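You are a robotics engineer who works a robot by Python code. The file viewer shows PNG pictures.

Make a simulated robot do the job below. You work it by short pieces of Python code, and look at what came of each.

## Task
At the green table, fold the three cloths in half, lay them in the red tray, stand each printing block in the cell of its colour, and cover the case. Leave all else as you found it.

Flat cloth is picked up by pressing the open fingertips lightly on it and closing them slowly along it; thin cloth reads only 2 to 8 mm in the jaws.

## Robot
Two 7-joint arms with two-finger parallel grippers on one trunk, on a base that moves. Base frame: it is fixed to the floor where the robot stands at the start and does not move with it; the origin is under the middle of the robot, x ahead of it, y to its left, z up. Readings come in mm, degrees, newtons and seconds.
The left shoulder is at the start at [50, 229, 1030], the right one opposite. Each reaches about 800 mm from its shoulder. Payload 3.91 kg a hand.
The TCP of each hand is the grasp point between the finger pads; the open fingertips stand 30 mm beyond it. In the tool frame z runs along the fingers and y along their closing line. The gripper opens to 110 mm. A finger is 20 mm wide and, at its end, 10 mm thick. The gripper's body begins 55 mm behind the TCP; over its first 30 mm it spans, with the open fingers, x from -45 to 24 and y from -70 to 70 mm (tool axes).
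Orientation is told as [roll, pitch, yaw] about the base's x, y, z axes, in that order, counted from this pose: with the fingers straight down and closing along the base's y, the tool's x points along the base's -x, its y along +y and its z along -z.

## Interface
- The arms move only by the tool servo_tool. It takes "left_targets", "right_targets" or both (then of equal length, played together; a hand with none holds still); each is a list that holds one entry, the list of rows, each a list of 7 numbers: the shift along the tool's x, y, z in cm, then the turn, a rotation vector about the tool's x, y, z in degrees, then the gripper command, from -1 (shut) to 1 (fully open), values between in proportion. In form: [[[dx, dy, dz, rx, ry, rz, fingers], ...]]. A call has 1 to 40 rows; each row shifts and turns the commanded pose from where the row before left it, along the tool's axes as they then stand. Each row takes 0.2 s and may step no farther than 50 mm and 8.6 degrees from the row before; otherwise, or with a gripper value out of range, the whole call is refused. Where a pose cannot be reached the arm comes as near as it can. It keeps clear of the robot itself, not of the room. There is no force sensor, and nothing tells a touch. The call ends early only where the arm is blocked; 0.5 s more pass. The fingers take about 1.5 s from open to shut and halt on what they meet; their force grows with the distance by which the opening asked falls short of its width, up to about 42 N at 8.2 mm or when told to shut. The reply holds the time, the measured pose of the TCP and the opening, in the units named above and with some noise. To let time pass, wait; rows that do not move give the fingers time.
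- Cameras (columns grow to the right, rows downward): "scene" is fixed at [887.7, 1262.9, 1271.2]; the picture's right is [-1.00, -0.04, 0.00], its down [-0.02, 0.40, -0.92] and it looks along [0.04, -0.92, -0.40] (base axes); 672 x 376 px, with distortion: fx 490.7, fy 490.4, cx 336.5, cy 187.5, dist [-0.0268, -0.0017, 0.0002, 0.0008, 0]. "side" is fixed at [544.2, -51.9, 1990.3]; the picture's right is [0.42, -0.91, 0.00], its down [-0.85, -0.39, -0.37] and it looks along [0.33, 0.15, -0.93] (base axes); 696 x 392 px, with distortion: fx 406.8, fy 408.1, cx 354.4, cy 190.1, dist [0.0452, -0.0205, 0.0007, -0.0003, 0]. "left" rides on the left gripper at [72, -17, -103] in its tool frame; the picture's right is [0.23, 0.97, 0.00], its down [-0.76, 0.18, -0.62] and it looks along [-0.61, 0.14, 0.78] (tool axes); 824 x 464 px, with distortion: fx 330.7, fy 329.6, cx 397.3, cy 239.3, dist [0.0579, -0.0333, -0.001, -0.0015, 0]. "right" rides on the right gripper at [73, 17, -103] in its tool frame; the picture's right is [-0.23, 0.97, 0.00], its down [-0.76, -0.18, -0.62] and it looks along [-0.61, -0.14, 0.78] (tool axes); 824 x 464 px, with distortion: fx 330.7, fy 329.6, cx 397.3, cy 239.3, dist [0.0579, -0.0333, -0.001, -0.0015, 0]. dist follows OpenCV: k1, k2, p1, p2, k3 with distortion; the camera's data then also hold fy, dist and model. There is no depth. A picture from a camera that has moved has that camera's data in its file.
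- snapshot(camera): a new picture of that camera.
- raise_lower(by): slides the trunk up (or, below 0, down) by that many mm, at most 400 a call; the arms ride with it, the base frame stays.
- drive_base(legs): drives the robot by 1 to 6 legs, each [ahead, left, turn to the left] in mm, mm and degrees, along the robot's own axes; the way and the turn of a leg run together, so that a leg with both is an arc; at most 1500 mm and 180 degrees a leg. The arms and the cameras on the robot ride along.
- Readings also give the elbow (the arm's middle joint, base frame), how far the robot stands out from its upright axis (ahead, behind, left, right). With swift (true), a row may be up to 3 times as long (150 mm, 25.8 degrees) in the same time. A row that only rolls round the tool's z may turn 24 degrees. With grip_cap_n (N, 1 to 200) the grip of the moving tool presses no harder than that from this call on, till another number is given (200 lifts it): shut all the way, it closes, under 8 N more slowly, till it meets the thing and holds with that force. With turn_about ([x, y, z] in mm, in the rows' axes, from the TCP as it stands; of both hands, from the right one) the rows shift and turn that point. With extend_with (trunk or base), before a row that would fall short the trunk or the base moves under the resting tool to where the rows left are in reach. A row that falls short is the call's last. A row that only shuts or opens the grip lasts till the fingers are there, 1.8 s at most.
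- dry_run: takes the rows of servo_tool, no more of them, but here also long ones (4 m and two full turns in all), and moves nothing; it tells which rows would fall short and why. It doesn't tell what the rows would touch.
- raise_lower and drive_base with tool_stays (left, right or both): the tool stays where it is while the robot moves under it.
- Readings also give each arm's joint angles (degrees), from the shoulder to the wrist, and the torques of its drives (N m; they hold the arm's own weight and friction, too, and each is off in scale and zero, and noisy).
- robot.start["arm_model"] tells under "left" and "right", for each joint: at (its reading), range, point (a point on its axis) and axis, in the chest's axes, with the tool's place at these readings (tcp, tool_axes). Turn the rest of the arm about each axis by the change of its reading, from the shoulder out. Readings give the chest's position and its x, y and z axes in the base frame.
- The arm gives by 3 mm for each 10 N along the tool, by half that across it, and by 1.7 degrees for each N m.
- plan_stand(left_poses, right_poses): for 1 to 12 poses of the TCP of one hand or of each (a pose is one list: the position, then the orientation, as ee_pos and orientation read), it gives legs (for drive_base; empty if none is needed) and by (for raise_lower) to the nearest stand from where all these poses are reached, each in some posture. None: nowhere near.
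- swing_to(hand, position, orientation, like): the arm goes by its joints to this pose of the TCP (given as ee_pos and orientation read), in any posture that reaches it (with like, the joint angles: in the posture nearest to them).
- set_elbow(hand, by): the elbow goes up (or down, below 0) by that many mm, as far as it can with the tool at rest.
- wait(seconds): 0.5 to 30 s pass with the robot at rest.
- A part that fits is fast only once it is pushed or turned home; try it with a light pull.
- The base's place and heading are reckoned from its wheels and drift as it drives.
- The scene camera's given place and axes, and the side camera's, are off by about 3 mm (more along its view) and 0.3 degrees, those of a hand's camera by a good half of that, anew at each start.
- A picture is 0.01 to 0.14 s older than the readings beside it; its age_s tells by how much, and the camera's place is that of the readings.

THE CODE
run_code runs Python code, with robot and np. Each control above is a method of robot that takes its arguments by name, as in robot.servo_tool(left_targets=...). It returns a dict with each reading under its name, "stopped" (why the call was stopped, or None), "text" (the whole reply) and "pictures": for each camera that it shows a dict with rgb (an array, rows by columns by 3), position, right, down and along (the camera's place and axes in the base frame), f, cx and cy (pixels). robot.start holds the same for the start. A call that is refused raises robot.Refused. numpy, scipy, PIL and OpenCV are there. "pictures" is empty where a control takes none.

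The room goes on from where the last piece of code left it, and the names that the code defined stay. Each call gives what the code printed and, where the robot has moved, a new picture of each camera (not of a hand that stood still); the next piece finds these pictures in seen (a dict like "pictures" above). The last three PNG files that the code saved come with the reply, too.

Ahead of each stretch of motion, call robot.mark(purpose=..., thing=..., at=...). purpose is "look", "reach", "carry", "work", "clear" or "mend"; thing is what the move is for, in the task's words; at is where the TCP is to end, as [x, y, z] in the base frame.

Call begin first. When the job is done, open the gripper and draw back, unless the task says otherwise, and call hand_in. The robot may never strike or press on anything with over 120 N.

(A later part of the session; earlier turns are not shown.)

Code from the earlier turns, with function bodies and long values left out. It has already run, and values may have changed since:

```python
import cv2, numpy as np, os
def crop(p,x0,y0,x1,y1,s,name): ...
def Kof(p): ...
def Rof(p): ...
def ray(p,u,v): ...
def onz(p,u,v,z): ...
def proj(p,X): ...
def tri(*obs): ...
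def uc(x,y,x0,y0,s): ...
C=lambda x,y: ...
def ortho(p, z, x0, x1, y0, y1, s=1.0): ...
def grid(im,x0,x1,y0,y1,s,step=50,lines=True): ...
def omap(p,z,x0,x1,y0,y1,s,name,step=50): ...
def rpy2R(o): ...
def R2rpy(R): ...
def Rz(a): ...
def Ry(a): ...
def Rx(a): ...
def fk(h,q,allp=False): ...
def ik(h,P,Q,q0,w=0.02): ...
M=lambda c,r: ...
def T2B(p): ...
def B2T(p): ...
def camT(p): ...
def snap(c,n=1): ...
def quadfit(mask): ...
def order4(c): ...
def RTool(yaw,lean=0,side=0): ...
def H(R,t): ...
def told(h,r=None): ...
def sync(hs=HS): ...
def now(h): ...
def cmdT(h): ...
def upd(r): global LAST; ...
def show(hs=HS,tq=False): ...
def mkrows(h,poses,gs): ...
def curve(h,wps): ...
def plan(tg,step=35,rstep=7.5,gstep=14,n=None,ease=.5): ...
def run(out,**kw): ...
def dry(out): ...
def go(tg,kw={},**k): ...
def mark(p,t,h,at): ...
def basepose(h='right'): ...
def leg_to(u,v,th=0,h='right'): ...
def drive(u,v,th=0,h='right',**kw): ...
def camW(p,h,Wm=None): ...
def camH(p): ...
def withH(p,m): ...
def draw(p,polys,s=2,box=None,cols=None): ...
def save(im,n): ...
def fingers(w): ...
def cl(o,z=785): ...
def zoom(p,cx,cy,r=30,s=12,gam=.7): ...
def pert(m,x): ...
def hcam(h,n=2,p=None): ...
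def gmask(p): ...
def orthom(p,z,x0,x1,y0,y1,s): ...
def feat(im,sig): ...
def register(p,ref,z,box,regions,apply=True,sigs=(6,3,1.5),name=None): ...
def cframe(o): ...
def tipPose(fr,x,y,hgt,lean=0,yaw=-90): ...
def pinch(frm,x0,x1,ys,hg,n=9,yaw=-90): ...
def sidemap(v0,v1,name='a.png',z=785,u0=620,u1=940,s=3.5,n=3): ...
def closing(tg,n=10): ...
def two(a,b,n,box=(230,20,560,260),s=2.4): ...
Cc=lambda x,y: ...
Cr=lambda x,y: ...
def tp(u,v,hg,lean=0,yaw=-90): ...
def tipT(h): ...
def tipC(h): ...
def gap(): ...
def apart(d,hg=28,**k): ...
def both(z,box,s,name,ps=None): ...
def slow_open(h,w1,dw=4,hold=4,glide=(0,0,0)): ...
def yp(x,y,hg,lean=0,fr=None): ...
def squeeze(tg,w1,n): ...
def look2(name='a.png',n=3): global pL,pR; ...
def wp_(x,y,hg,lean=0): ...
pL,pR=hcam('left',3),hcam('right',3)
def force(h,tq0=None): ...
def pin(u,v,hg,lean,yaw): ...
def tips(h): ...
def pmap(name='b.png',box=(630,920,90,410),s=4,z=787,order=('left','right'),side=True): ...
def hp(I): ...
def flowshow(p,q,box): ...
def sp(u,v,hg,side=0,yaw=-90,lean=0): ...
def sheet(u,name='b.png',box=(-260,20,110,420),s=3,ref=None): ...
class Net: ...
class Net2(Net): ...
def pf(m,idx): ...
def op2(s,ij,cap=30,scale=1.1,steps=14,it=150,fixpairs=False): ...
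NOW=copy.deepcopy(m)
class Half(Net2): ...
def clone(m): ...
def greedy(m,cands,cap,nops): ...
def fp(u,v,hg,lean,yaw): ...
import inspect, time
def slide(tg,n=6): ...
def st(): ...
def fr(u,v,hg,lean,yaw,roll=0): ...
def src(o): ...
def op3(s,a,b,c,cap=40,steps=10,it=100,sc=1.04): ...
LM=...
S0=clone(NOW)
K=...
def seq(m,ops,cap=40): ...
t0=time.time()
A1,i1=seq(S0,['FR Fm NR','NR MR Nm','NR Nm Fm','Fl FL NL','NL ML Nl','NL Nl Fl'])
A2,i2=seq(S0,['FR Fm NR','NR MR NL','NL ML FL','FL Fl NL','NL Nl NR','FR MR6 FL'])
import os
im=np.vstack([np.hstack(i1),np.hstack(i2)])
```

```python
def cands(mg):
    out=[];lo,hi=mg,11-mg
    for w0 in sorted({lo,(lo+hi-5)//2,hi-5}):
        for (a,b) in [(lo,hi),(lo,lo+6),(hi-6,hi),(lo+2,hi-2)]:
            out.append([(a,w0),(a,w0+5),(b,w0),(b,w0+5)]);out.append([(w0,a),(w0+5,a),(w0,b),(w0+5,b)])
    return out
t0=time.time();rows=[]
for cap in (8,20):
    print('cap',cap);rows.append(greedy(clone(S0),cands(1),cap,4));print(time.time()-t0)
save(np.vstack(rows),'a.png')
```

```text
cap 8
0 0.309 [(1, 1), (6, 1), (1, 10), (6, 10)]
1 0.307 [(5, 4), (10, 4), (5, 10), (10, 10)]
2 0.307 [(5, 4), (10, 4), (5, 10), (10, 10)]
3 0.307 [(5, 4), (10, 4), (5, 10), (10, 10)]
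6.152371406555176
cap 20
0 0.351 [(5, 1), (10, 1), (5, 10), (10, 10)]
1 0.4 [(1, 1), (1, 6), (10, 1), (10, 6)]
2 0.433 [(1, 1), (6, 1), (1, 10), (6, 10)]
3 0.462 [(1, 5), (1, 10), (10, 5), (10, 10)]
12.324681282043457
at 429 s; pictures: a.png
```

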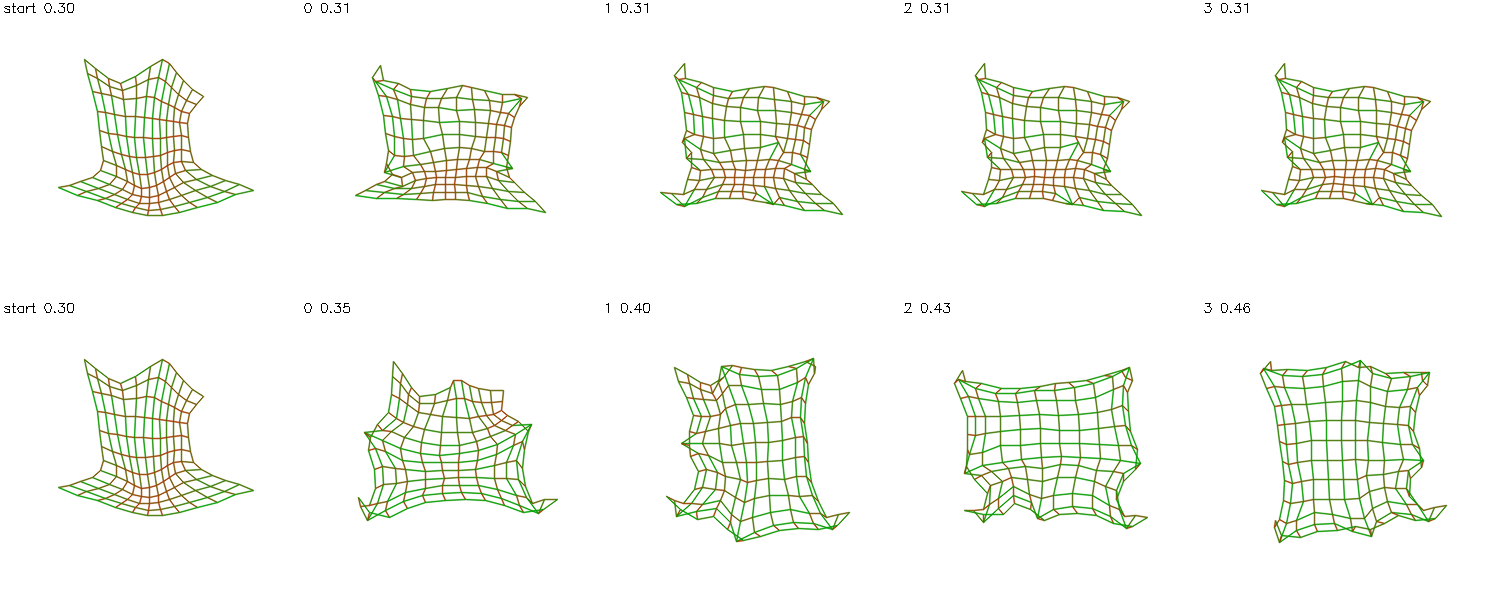

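```python
t0=time.time();rows=[]
for cap,mg in ((35,1),(60,1),(60,0)):
    print('cap',cap,mg);rows.append(greedy(clone(S0),cands(mg),cap,4));print(time.time()-t0)
save(np.vstack(rows),'a.png')
```

```text
cap 35 1
0 0.401 [(5, 1), (10, 1), (5, 10), (10, 10)]
1 0.456 [(1, 1), (6, 1), (1, 10), (6, 10)]
2 0.511 [(1, 1), (1, 6), (10, 1), (10, 6)]
3 0.538 [(1, 5), (1, 10), (10, 5), (10, 10)]
6.287757396697998
cap 60 1
0 0.434 [(5, 1), (10, 1), (5, 10), (10, 10)]
1 0.509 [(1, 1), (6, 1), (1, 10), (6, 10)]
2 0.552 [(1, 1), (1, 6), (10, 1), (10, 6)]
3 0.588 [(1, 5), (1, 10), (10, 5), (10, 10)]
12.532407522201538
cap 60 0
0 0.465 [(6, 0), (11, 0), (6, 11), (11, 11)]
1 0.57 [(0, 0), (5, 0), (0, 11), (5, 11)]
2 0.648 [(0, 0), (0, 5), (11, 0), (11, 5)]
3 0.677 [(5, 6), (5, 11), (11, 6), (11, 11)]
18.686470985412598
at 429 s; pictures: a.png
```

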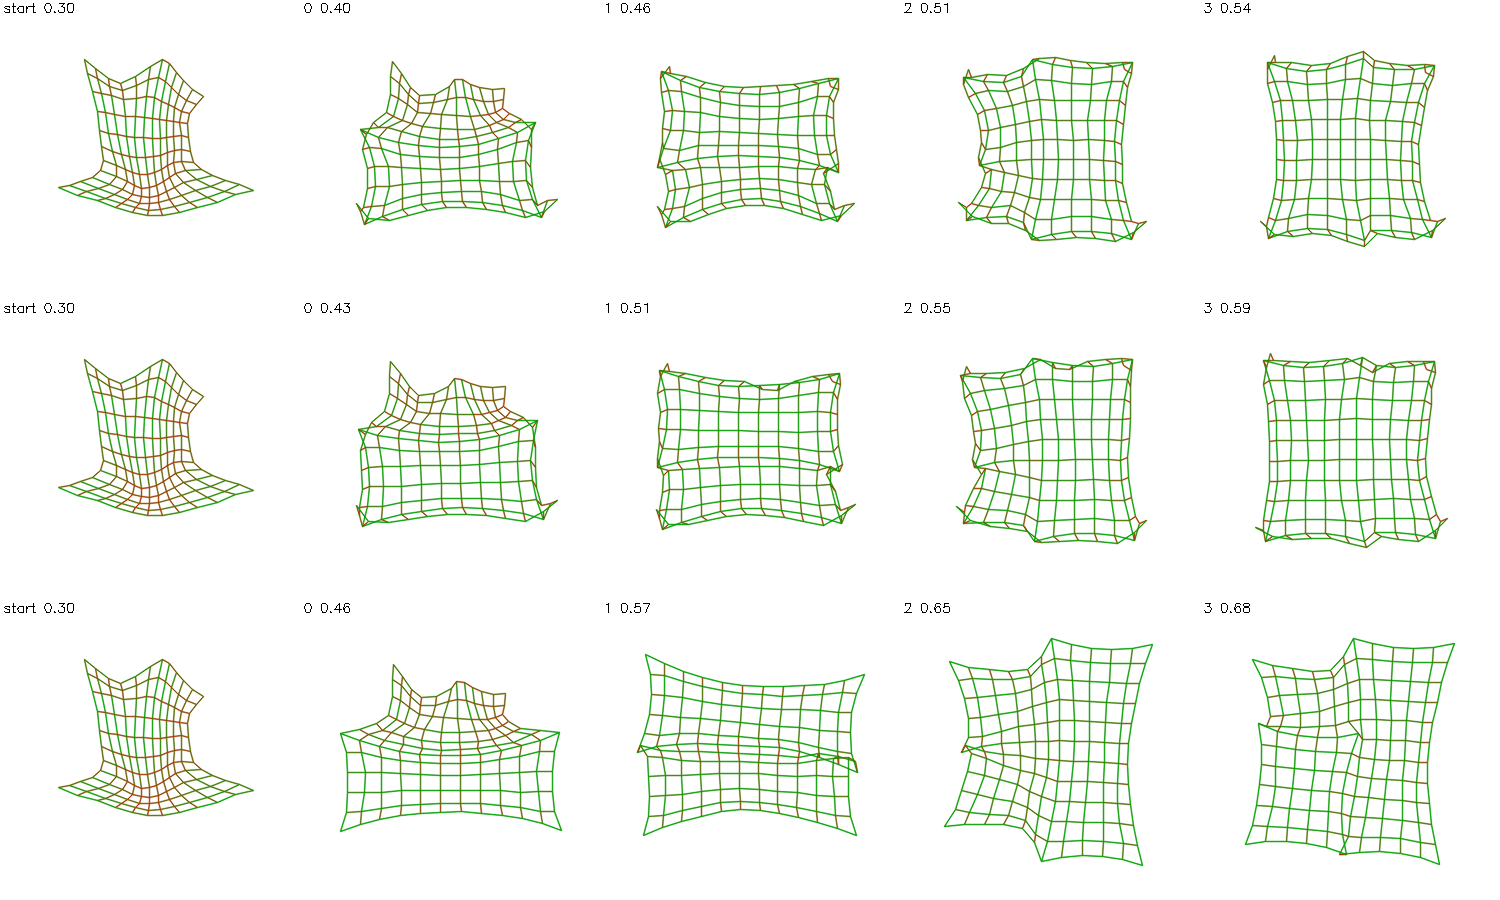

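```python
FA=[(6,0),(11,0),(6,11),(11,11)];NA=[(0,0),(5,0),(0,11),(5,11)];NA6=[(1,0),(6,0),(1,11),(6,11)];NB=[(0,0),(0,11)];FB=[(11,0),(11,11)]
RA=[(0,6),(0,11),(11,6),(11,11)];LA=[(0,0),(0,5),(11,0),(11,5)]
def seq2(m,ops,cap):
    m=clone(m);ims=[]
    for n,o in ops:
        op2(m,o,cap if len(o)>2 else 25,1.1);ims.append(m.img(n))
    return m,ims
rows=[]
for cap in (30,60):
    for ops in ([('FA',FA),('NB',NB),('NA',NA),('FA',FA),('RA',RA)],[('NB',NB),('FA',FA),('NA',NA),('RA',RA),('LA',LA)]):
        rows.append(np.hstack(seq2(S0,ops,cap)[1]))
save(np.vstack(rows),'a.png')
```

```text
at 429 s; pictures: a.png
```

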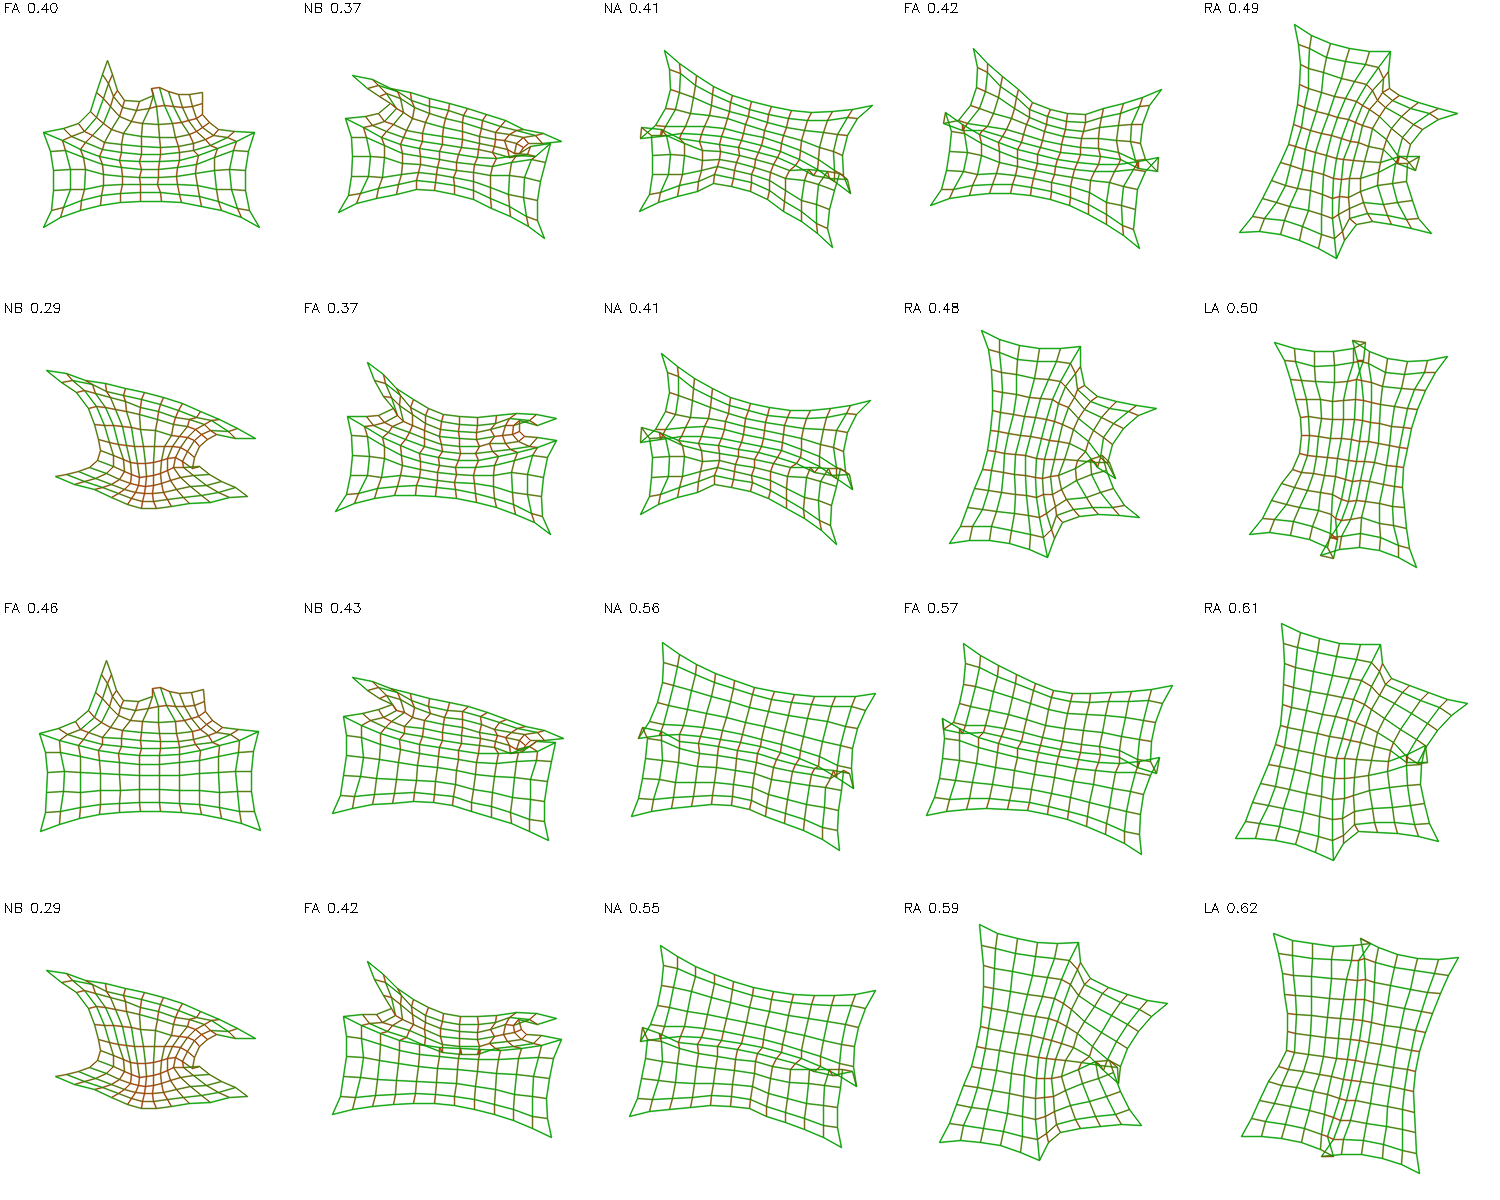

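```python
def two(PA,PB,hg,lam,ref,roll=0):
    """fingertip centres at PA and PB; lam>0 tilts the body to the camera side; roll>0 lifts the +y finger"""
    PA,PB=np.array(PA,float),np.array(PB,float);c=(PA+PB)/2;d=PB-PA;psi=np.degrees(np.arctan2(-d[0],d[1]));psi=ref+(psi-ref+90)%180-90
    R=Rz(psi)@Rx(roll)@RTool(0,lam);p=np.r_[c,785+hg+10*abs(np.sin(np.radians(lam)))]
    return p-30*R[:,2],R,float(np.clip(np.linalg.norm(d)-8.5,0,110))
print(src(tips))
for lam in (10,18):
    tgR=two((868,153),(834,207),25,-lam,-147);tgL=two((871,353),(836,281),25,lam,-26)
    pl=plan({'right':[(*fp(874,208,16,-1,-185),104),(*fp(866,195,30,6,-168),80),tgR],'left':[(*fr(738,209,16,3,-9),86),(*fr(775,275,50,8,-16),78),tgL]},step=25)
    dry(pl)
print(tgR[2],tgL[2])
```

```text
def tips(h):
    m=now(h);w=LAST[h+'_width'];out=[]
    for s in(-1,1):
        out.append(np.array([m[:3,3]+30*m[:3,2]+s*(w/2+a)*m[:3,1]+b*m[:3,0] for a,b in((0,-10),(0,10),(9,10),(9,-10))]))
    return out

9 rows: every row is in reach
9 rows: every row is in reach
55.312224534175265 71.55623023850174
at 429 s; pictures: scene, side
```

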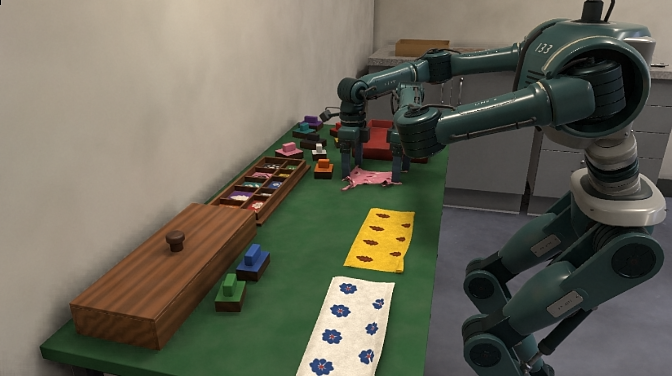

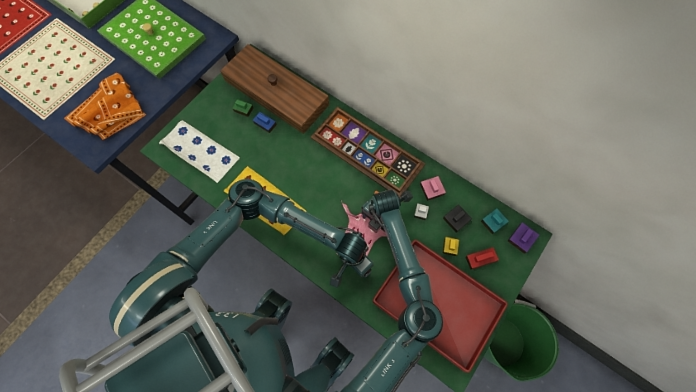

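```python
tgR=two((868,153),(834,207),26,-14,-147);tgL=two((871,368),(836,296),30,14,-26)
mark('mend','pink cloth','left',tgL[0])
pl=plan({'right':[(*fp(874,208,18,-1,-185),104),(*fp(866,195,32,6,-168),80),tgR],'left':[(*fr(738,209,18,3,-9),86),(*fr(775,290,52,8,-16),78),tgL]},step=25)
run(pl);st()
pc=camT(snap('scene',6));crop(pc,300,90,420,200,8,'c.png')
```

```text
left T [847.  335.5 846. ] rpy [ -0.2 -14.  -26.1] lag [ 0.   0.3 -0.5] w 71.3 q [ 74.9  29.8 -80.7  92.6  68.9 -80.8  36.5] elb [ 648.  613. 1023.] 
right T [844.7 177.5 843.1] rpy [   0.3   14.1 -147.9] lag [-0.2  1.4  0.6] w 55.4 q [  81.3   28.3  -90.    92.5 -105.9   74.5   33.8] elb [ 659. -108. 1050.] 
t 432.7 chest [ 329.3  250.4 1092.7]
F [-1.6 -1.8  2.4] [ 3.5 -3.6 -5.1]
at 433 s; pictures: scene, right, left, side, a.png, b.png, c.png
```

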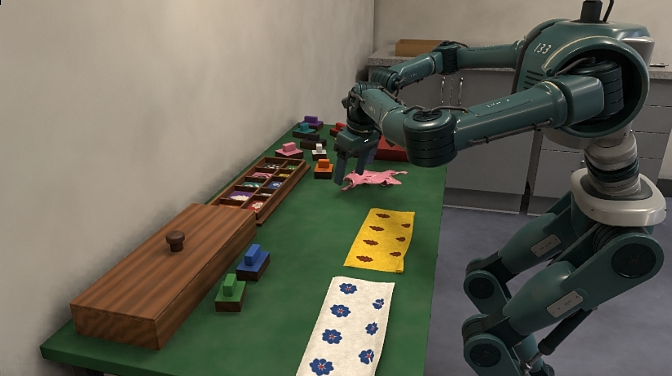

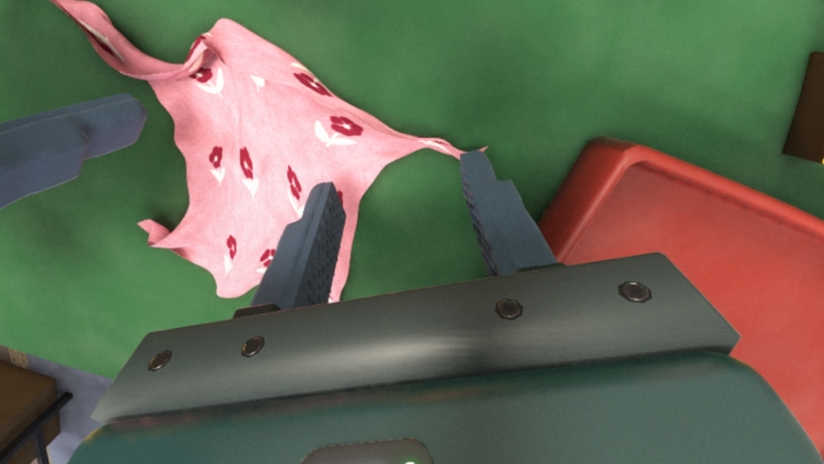

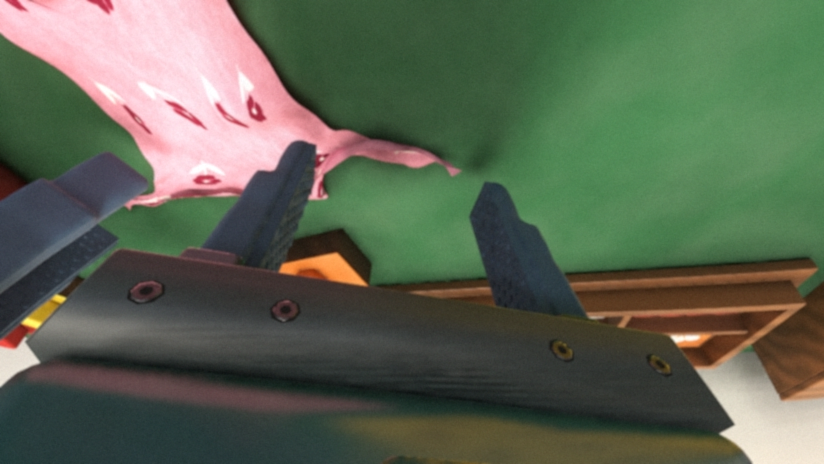

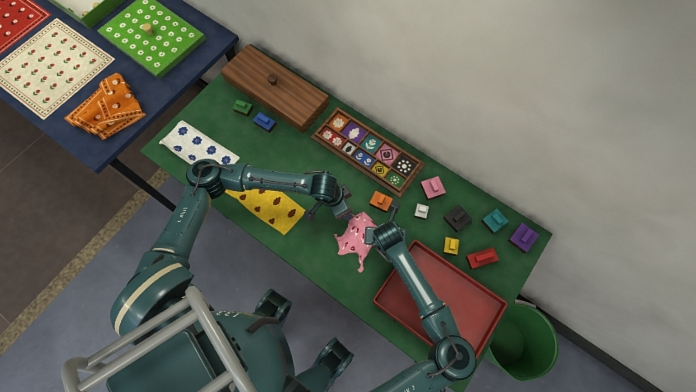

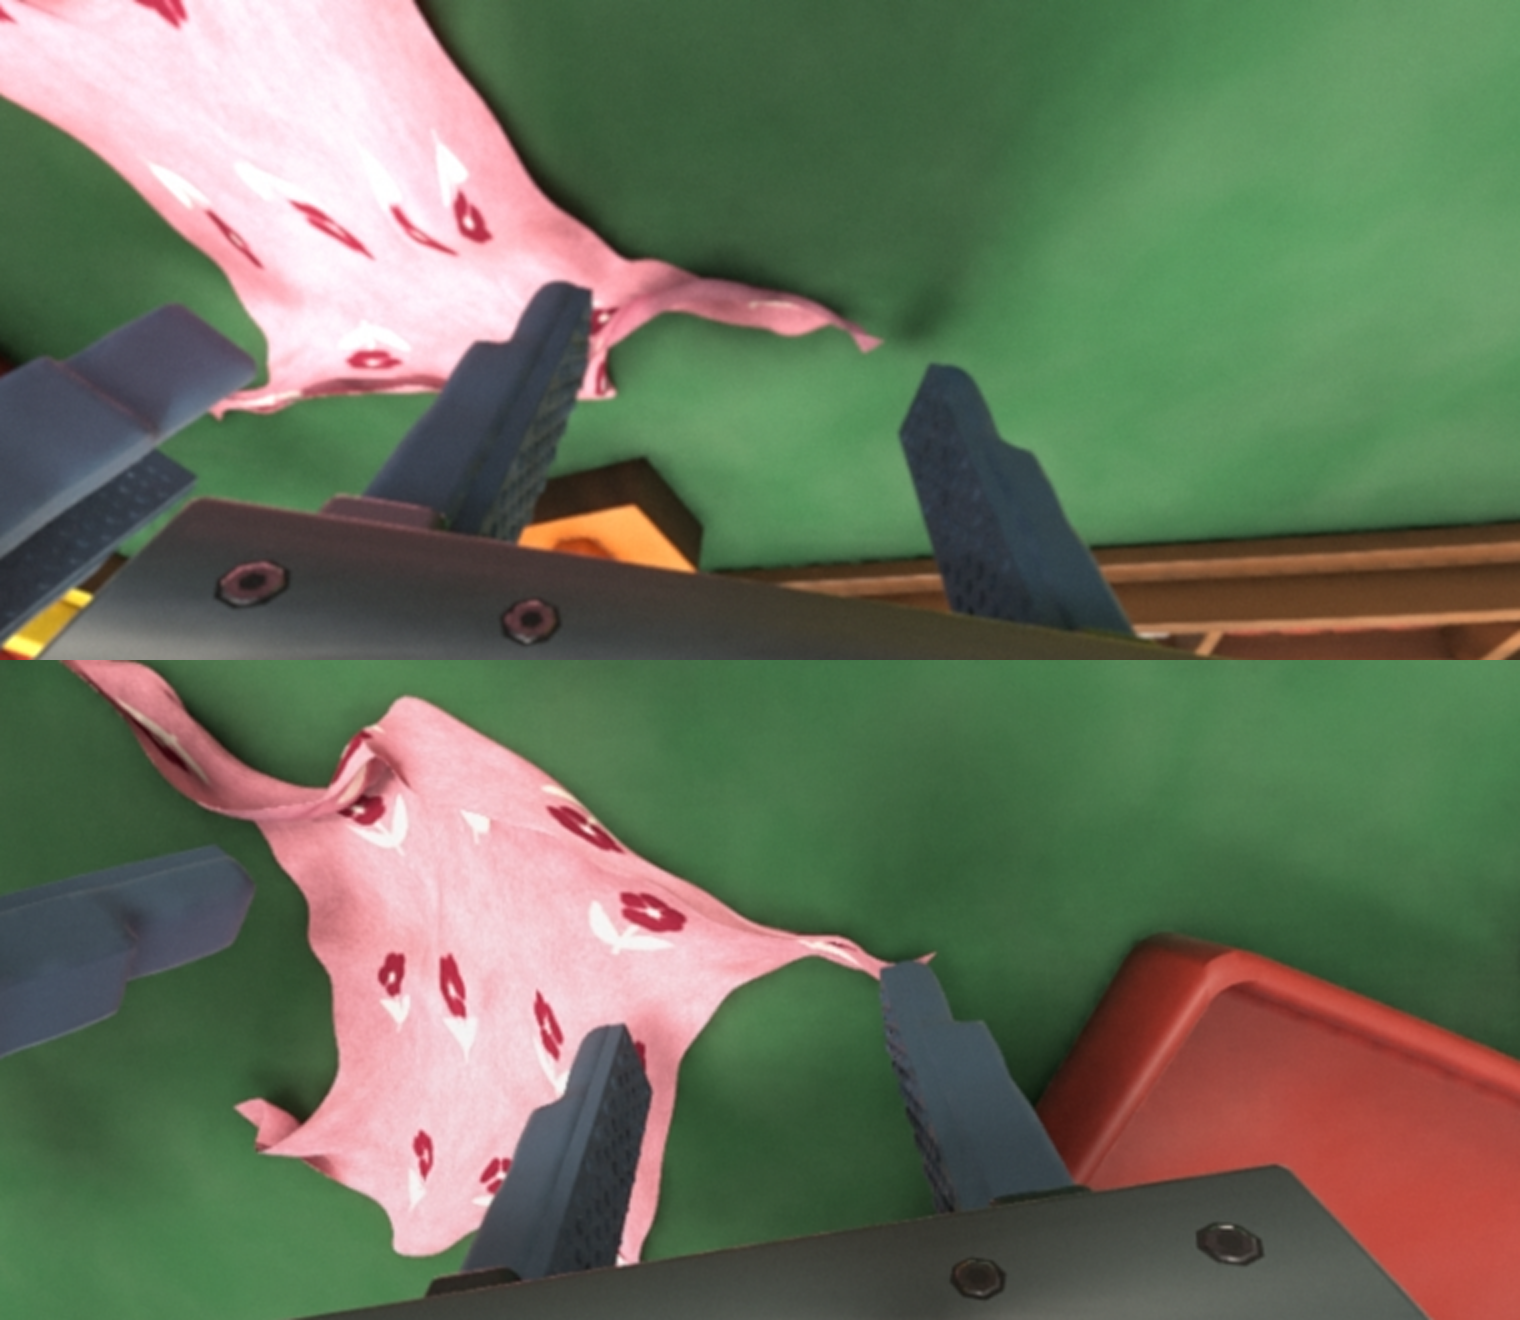

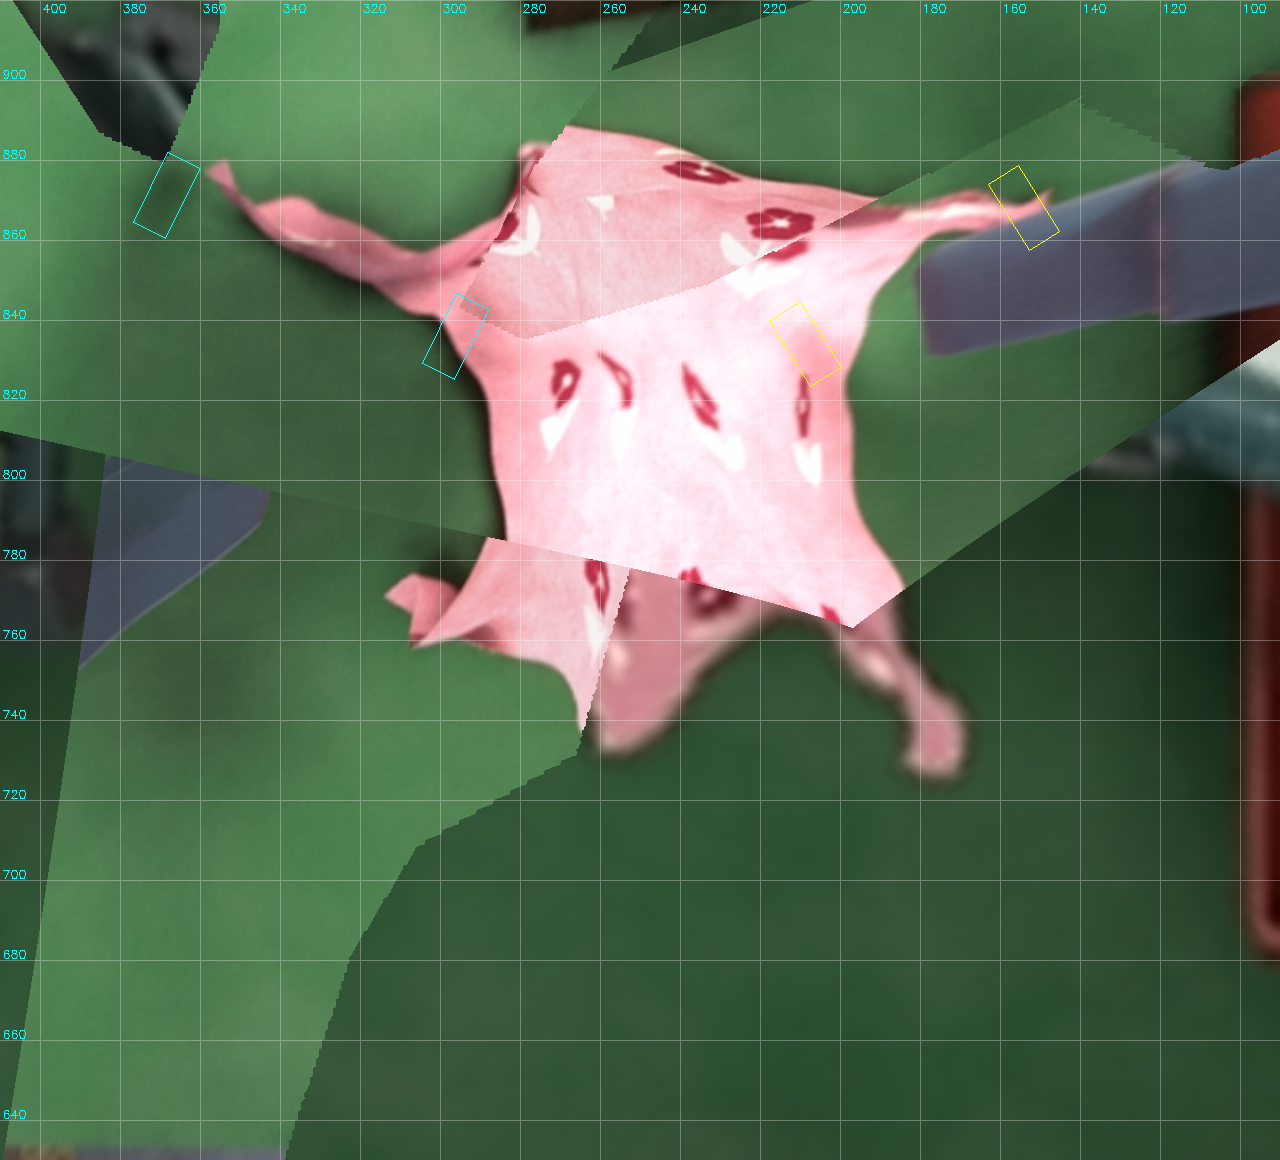

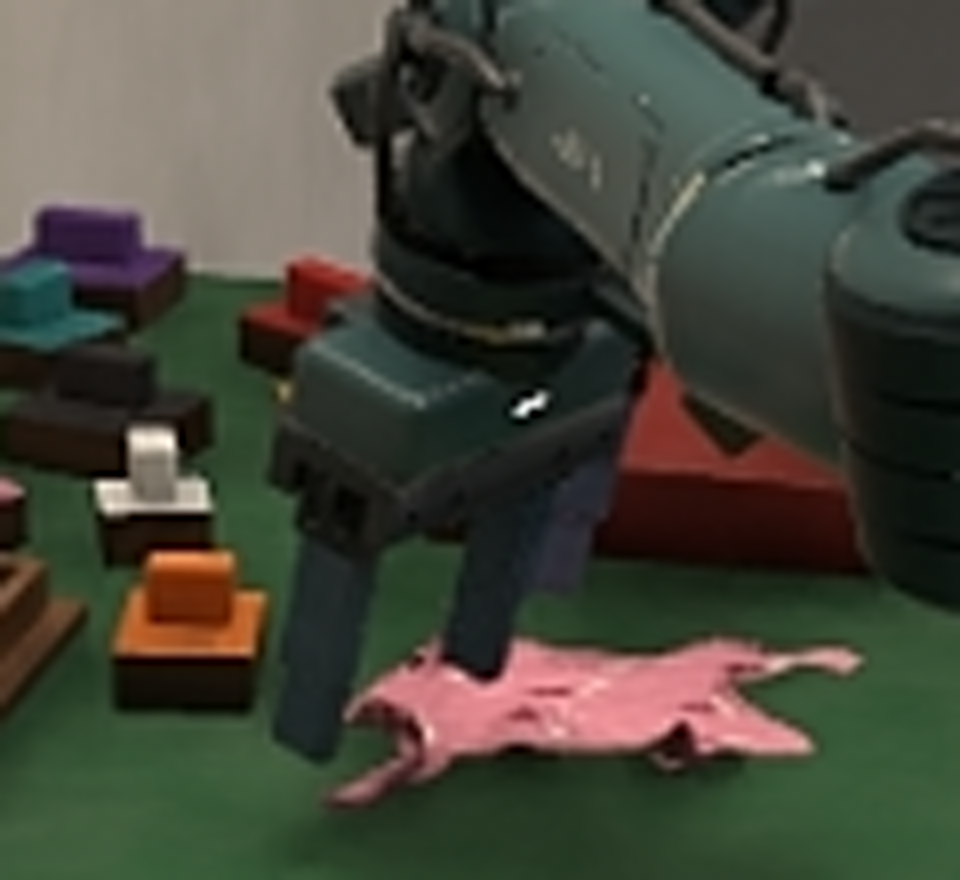

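```python
box=(790,910,130,390)
ims=[]
for p,h in ((pL,'left'),(pR,'right')):
    ims.append(grid(ortho(camW(p,h),787,*box,5),*box,5,20))
save(np.vstack(ims),'b.png');ps=snap('side',5);crop(ps,310,170,420,280,8,'c.png')
```

```text
at 433 s; pictures: b.png, c.png
```

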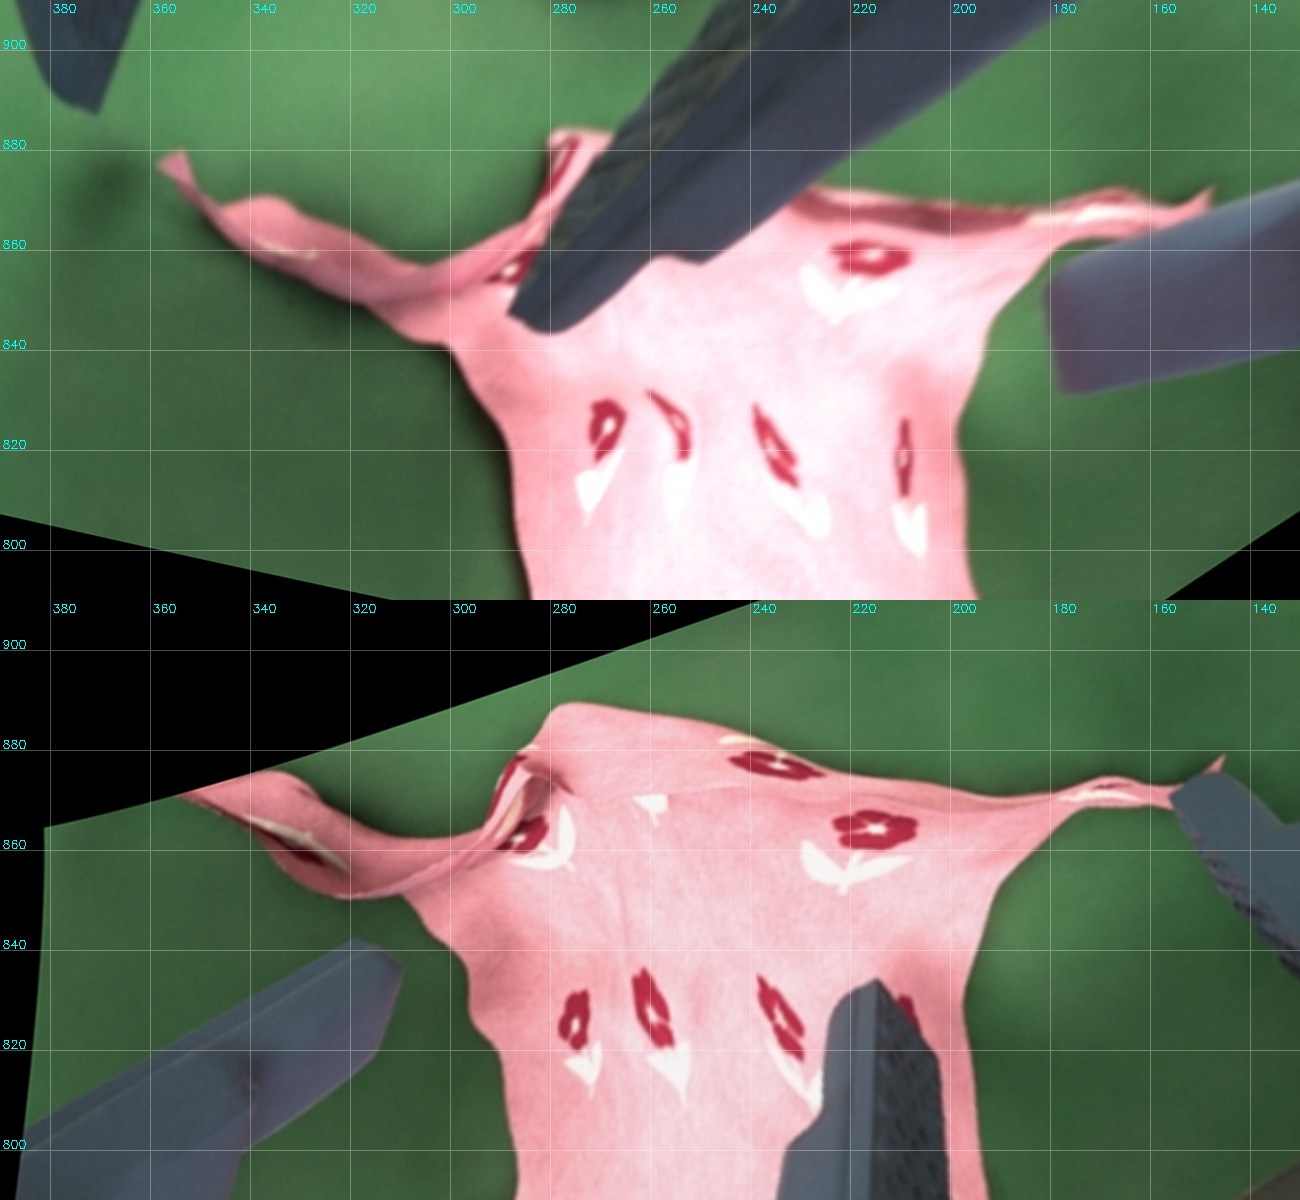

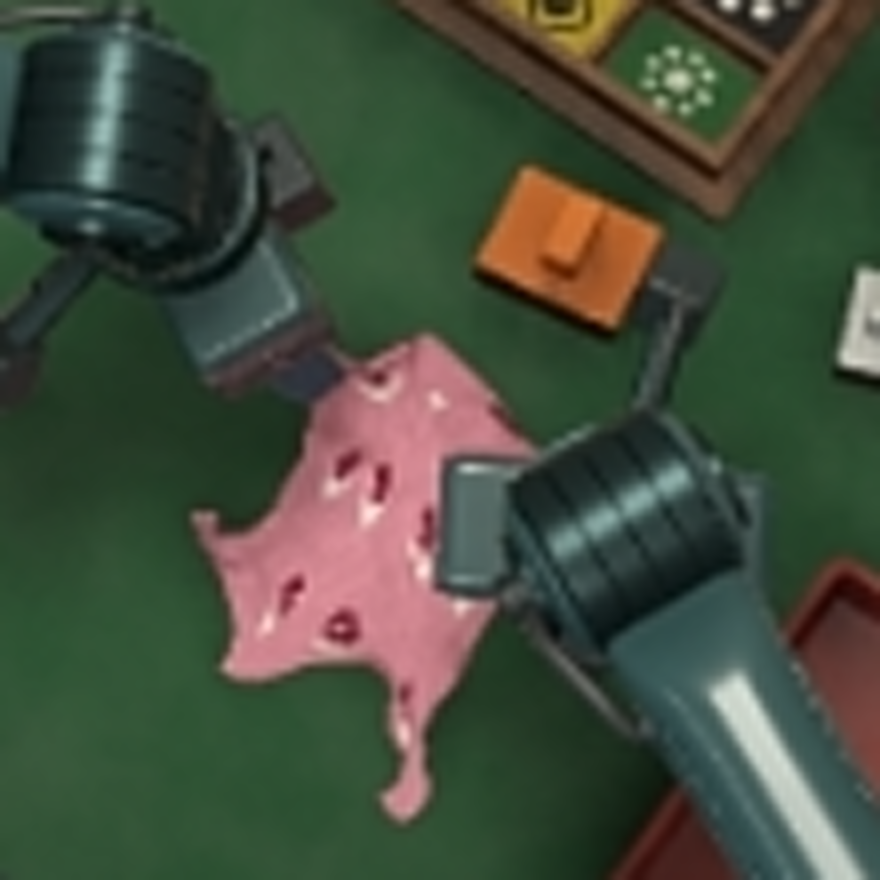

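```python
PR=[(868,158),(836,206)];PL=[(867,340),(835,283)]
mark('mend','pink cloth','left',two(*PL,-8,3,-30)[0])
pl=plan({'right':[two(*PR,14,-5,-147),two(*PR,-8,-3,-147)],'left':[two(*PL,16,5,-30),two(*PL,-8,3,-30)]},step=10)
dry(pl);run(pl);st()
```

```text
6 rows: every row is in reach
left T [849.4 312.9 818. ] rpy [  0.4  -3.4 -29.2] lag [-0.2  0.7 10.5] w 55.4 q [ 75.3  19.9 -83.8  77.9  74.5 -85.5  29.1] elb [ 667.  562. 1020.] 
right T [850.5 182.1 818.8] rpy [   0.1    3.4 -146.3] lag [-0.2  0.9 11.4] w 49.9 q [ 80.2  20.5 -91.4  78.7 -99.4  80.6  25.3] elb [ 672.  -68. 1043.] 
t 434.6 chest [ 326.1  250.2 1093.7]
F [-2.7 -5.  16.8] [ 0.2  0.6 13.3]
at 435 s; pictures: scene, right, left, side, a.png, b.png
```

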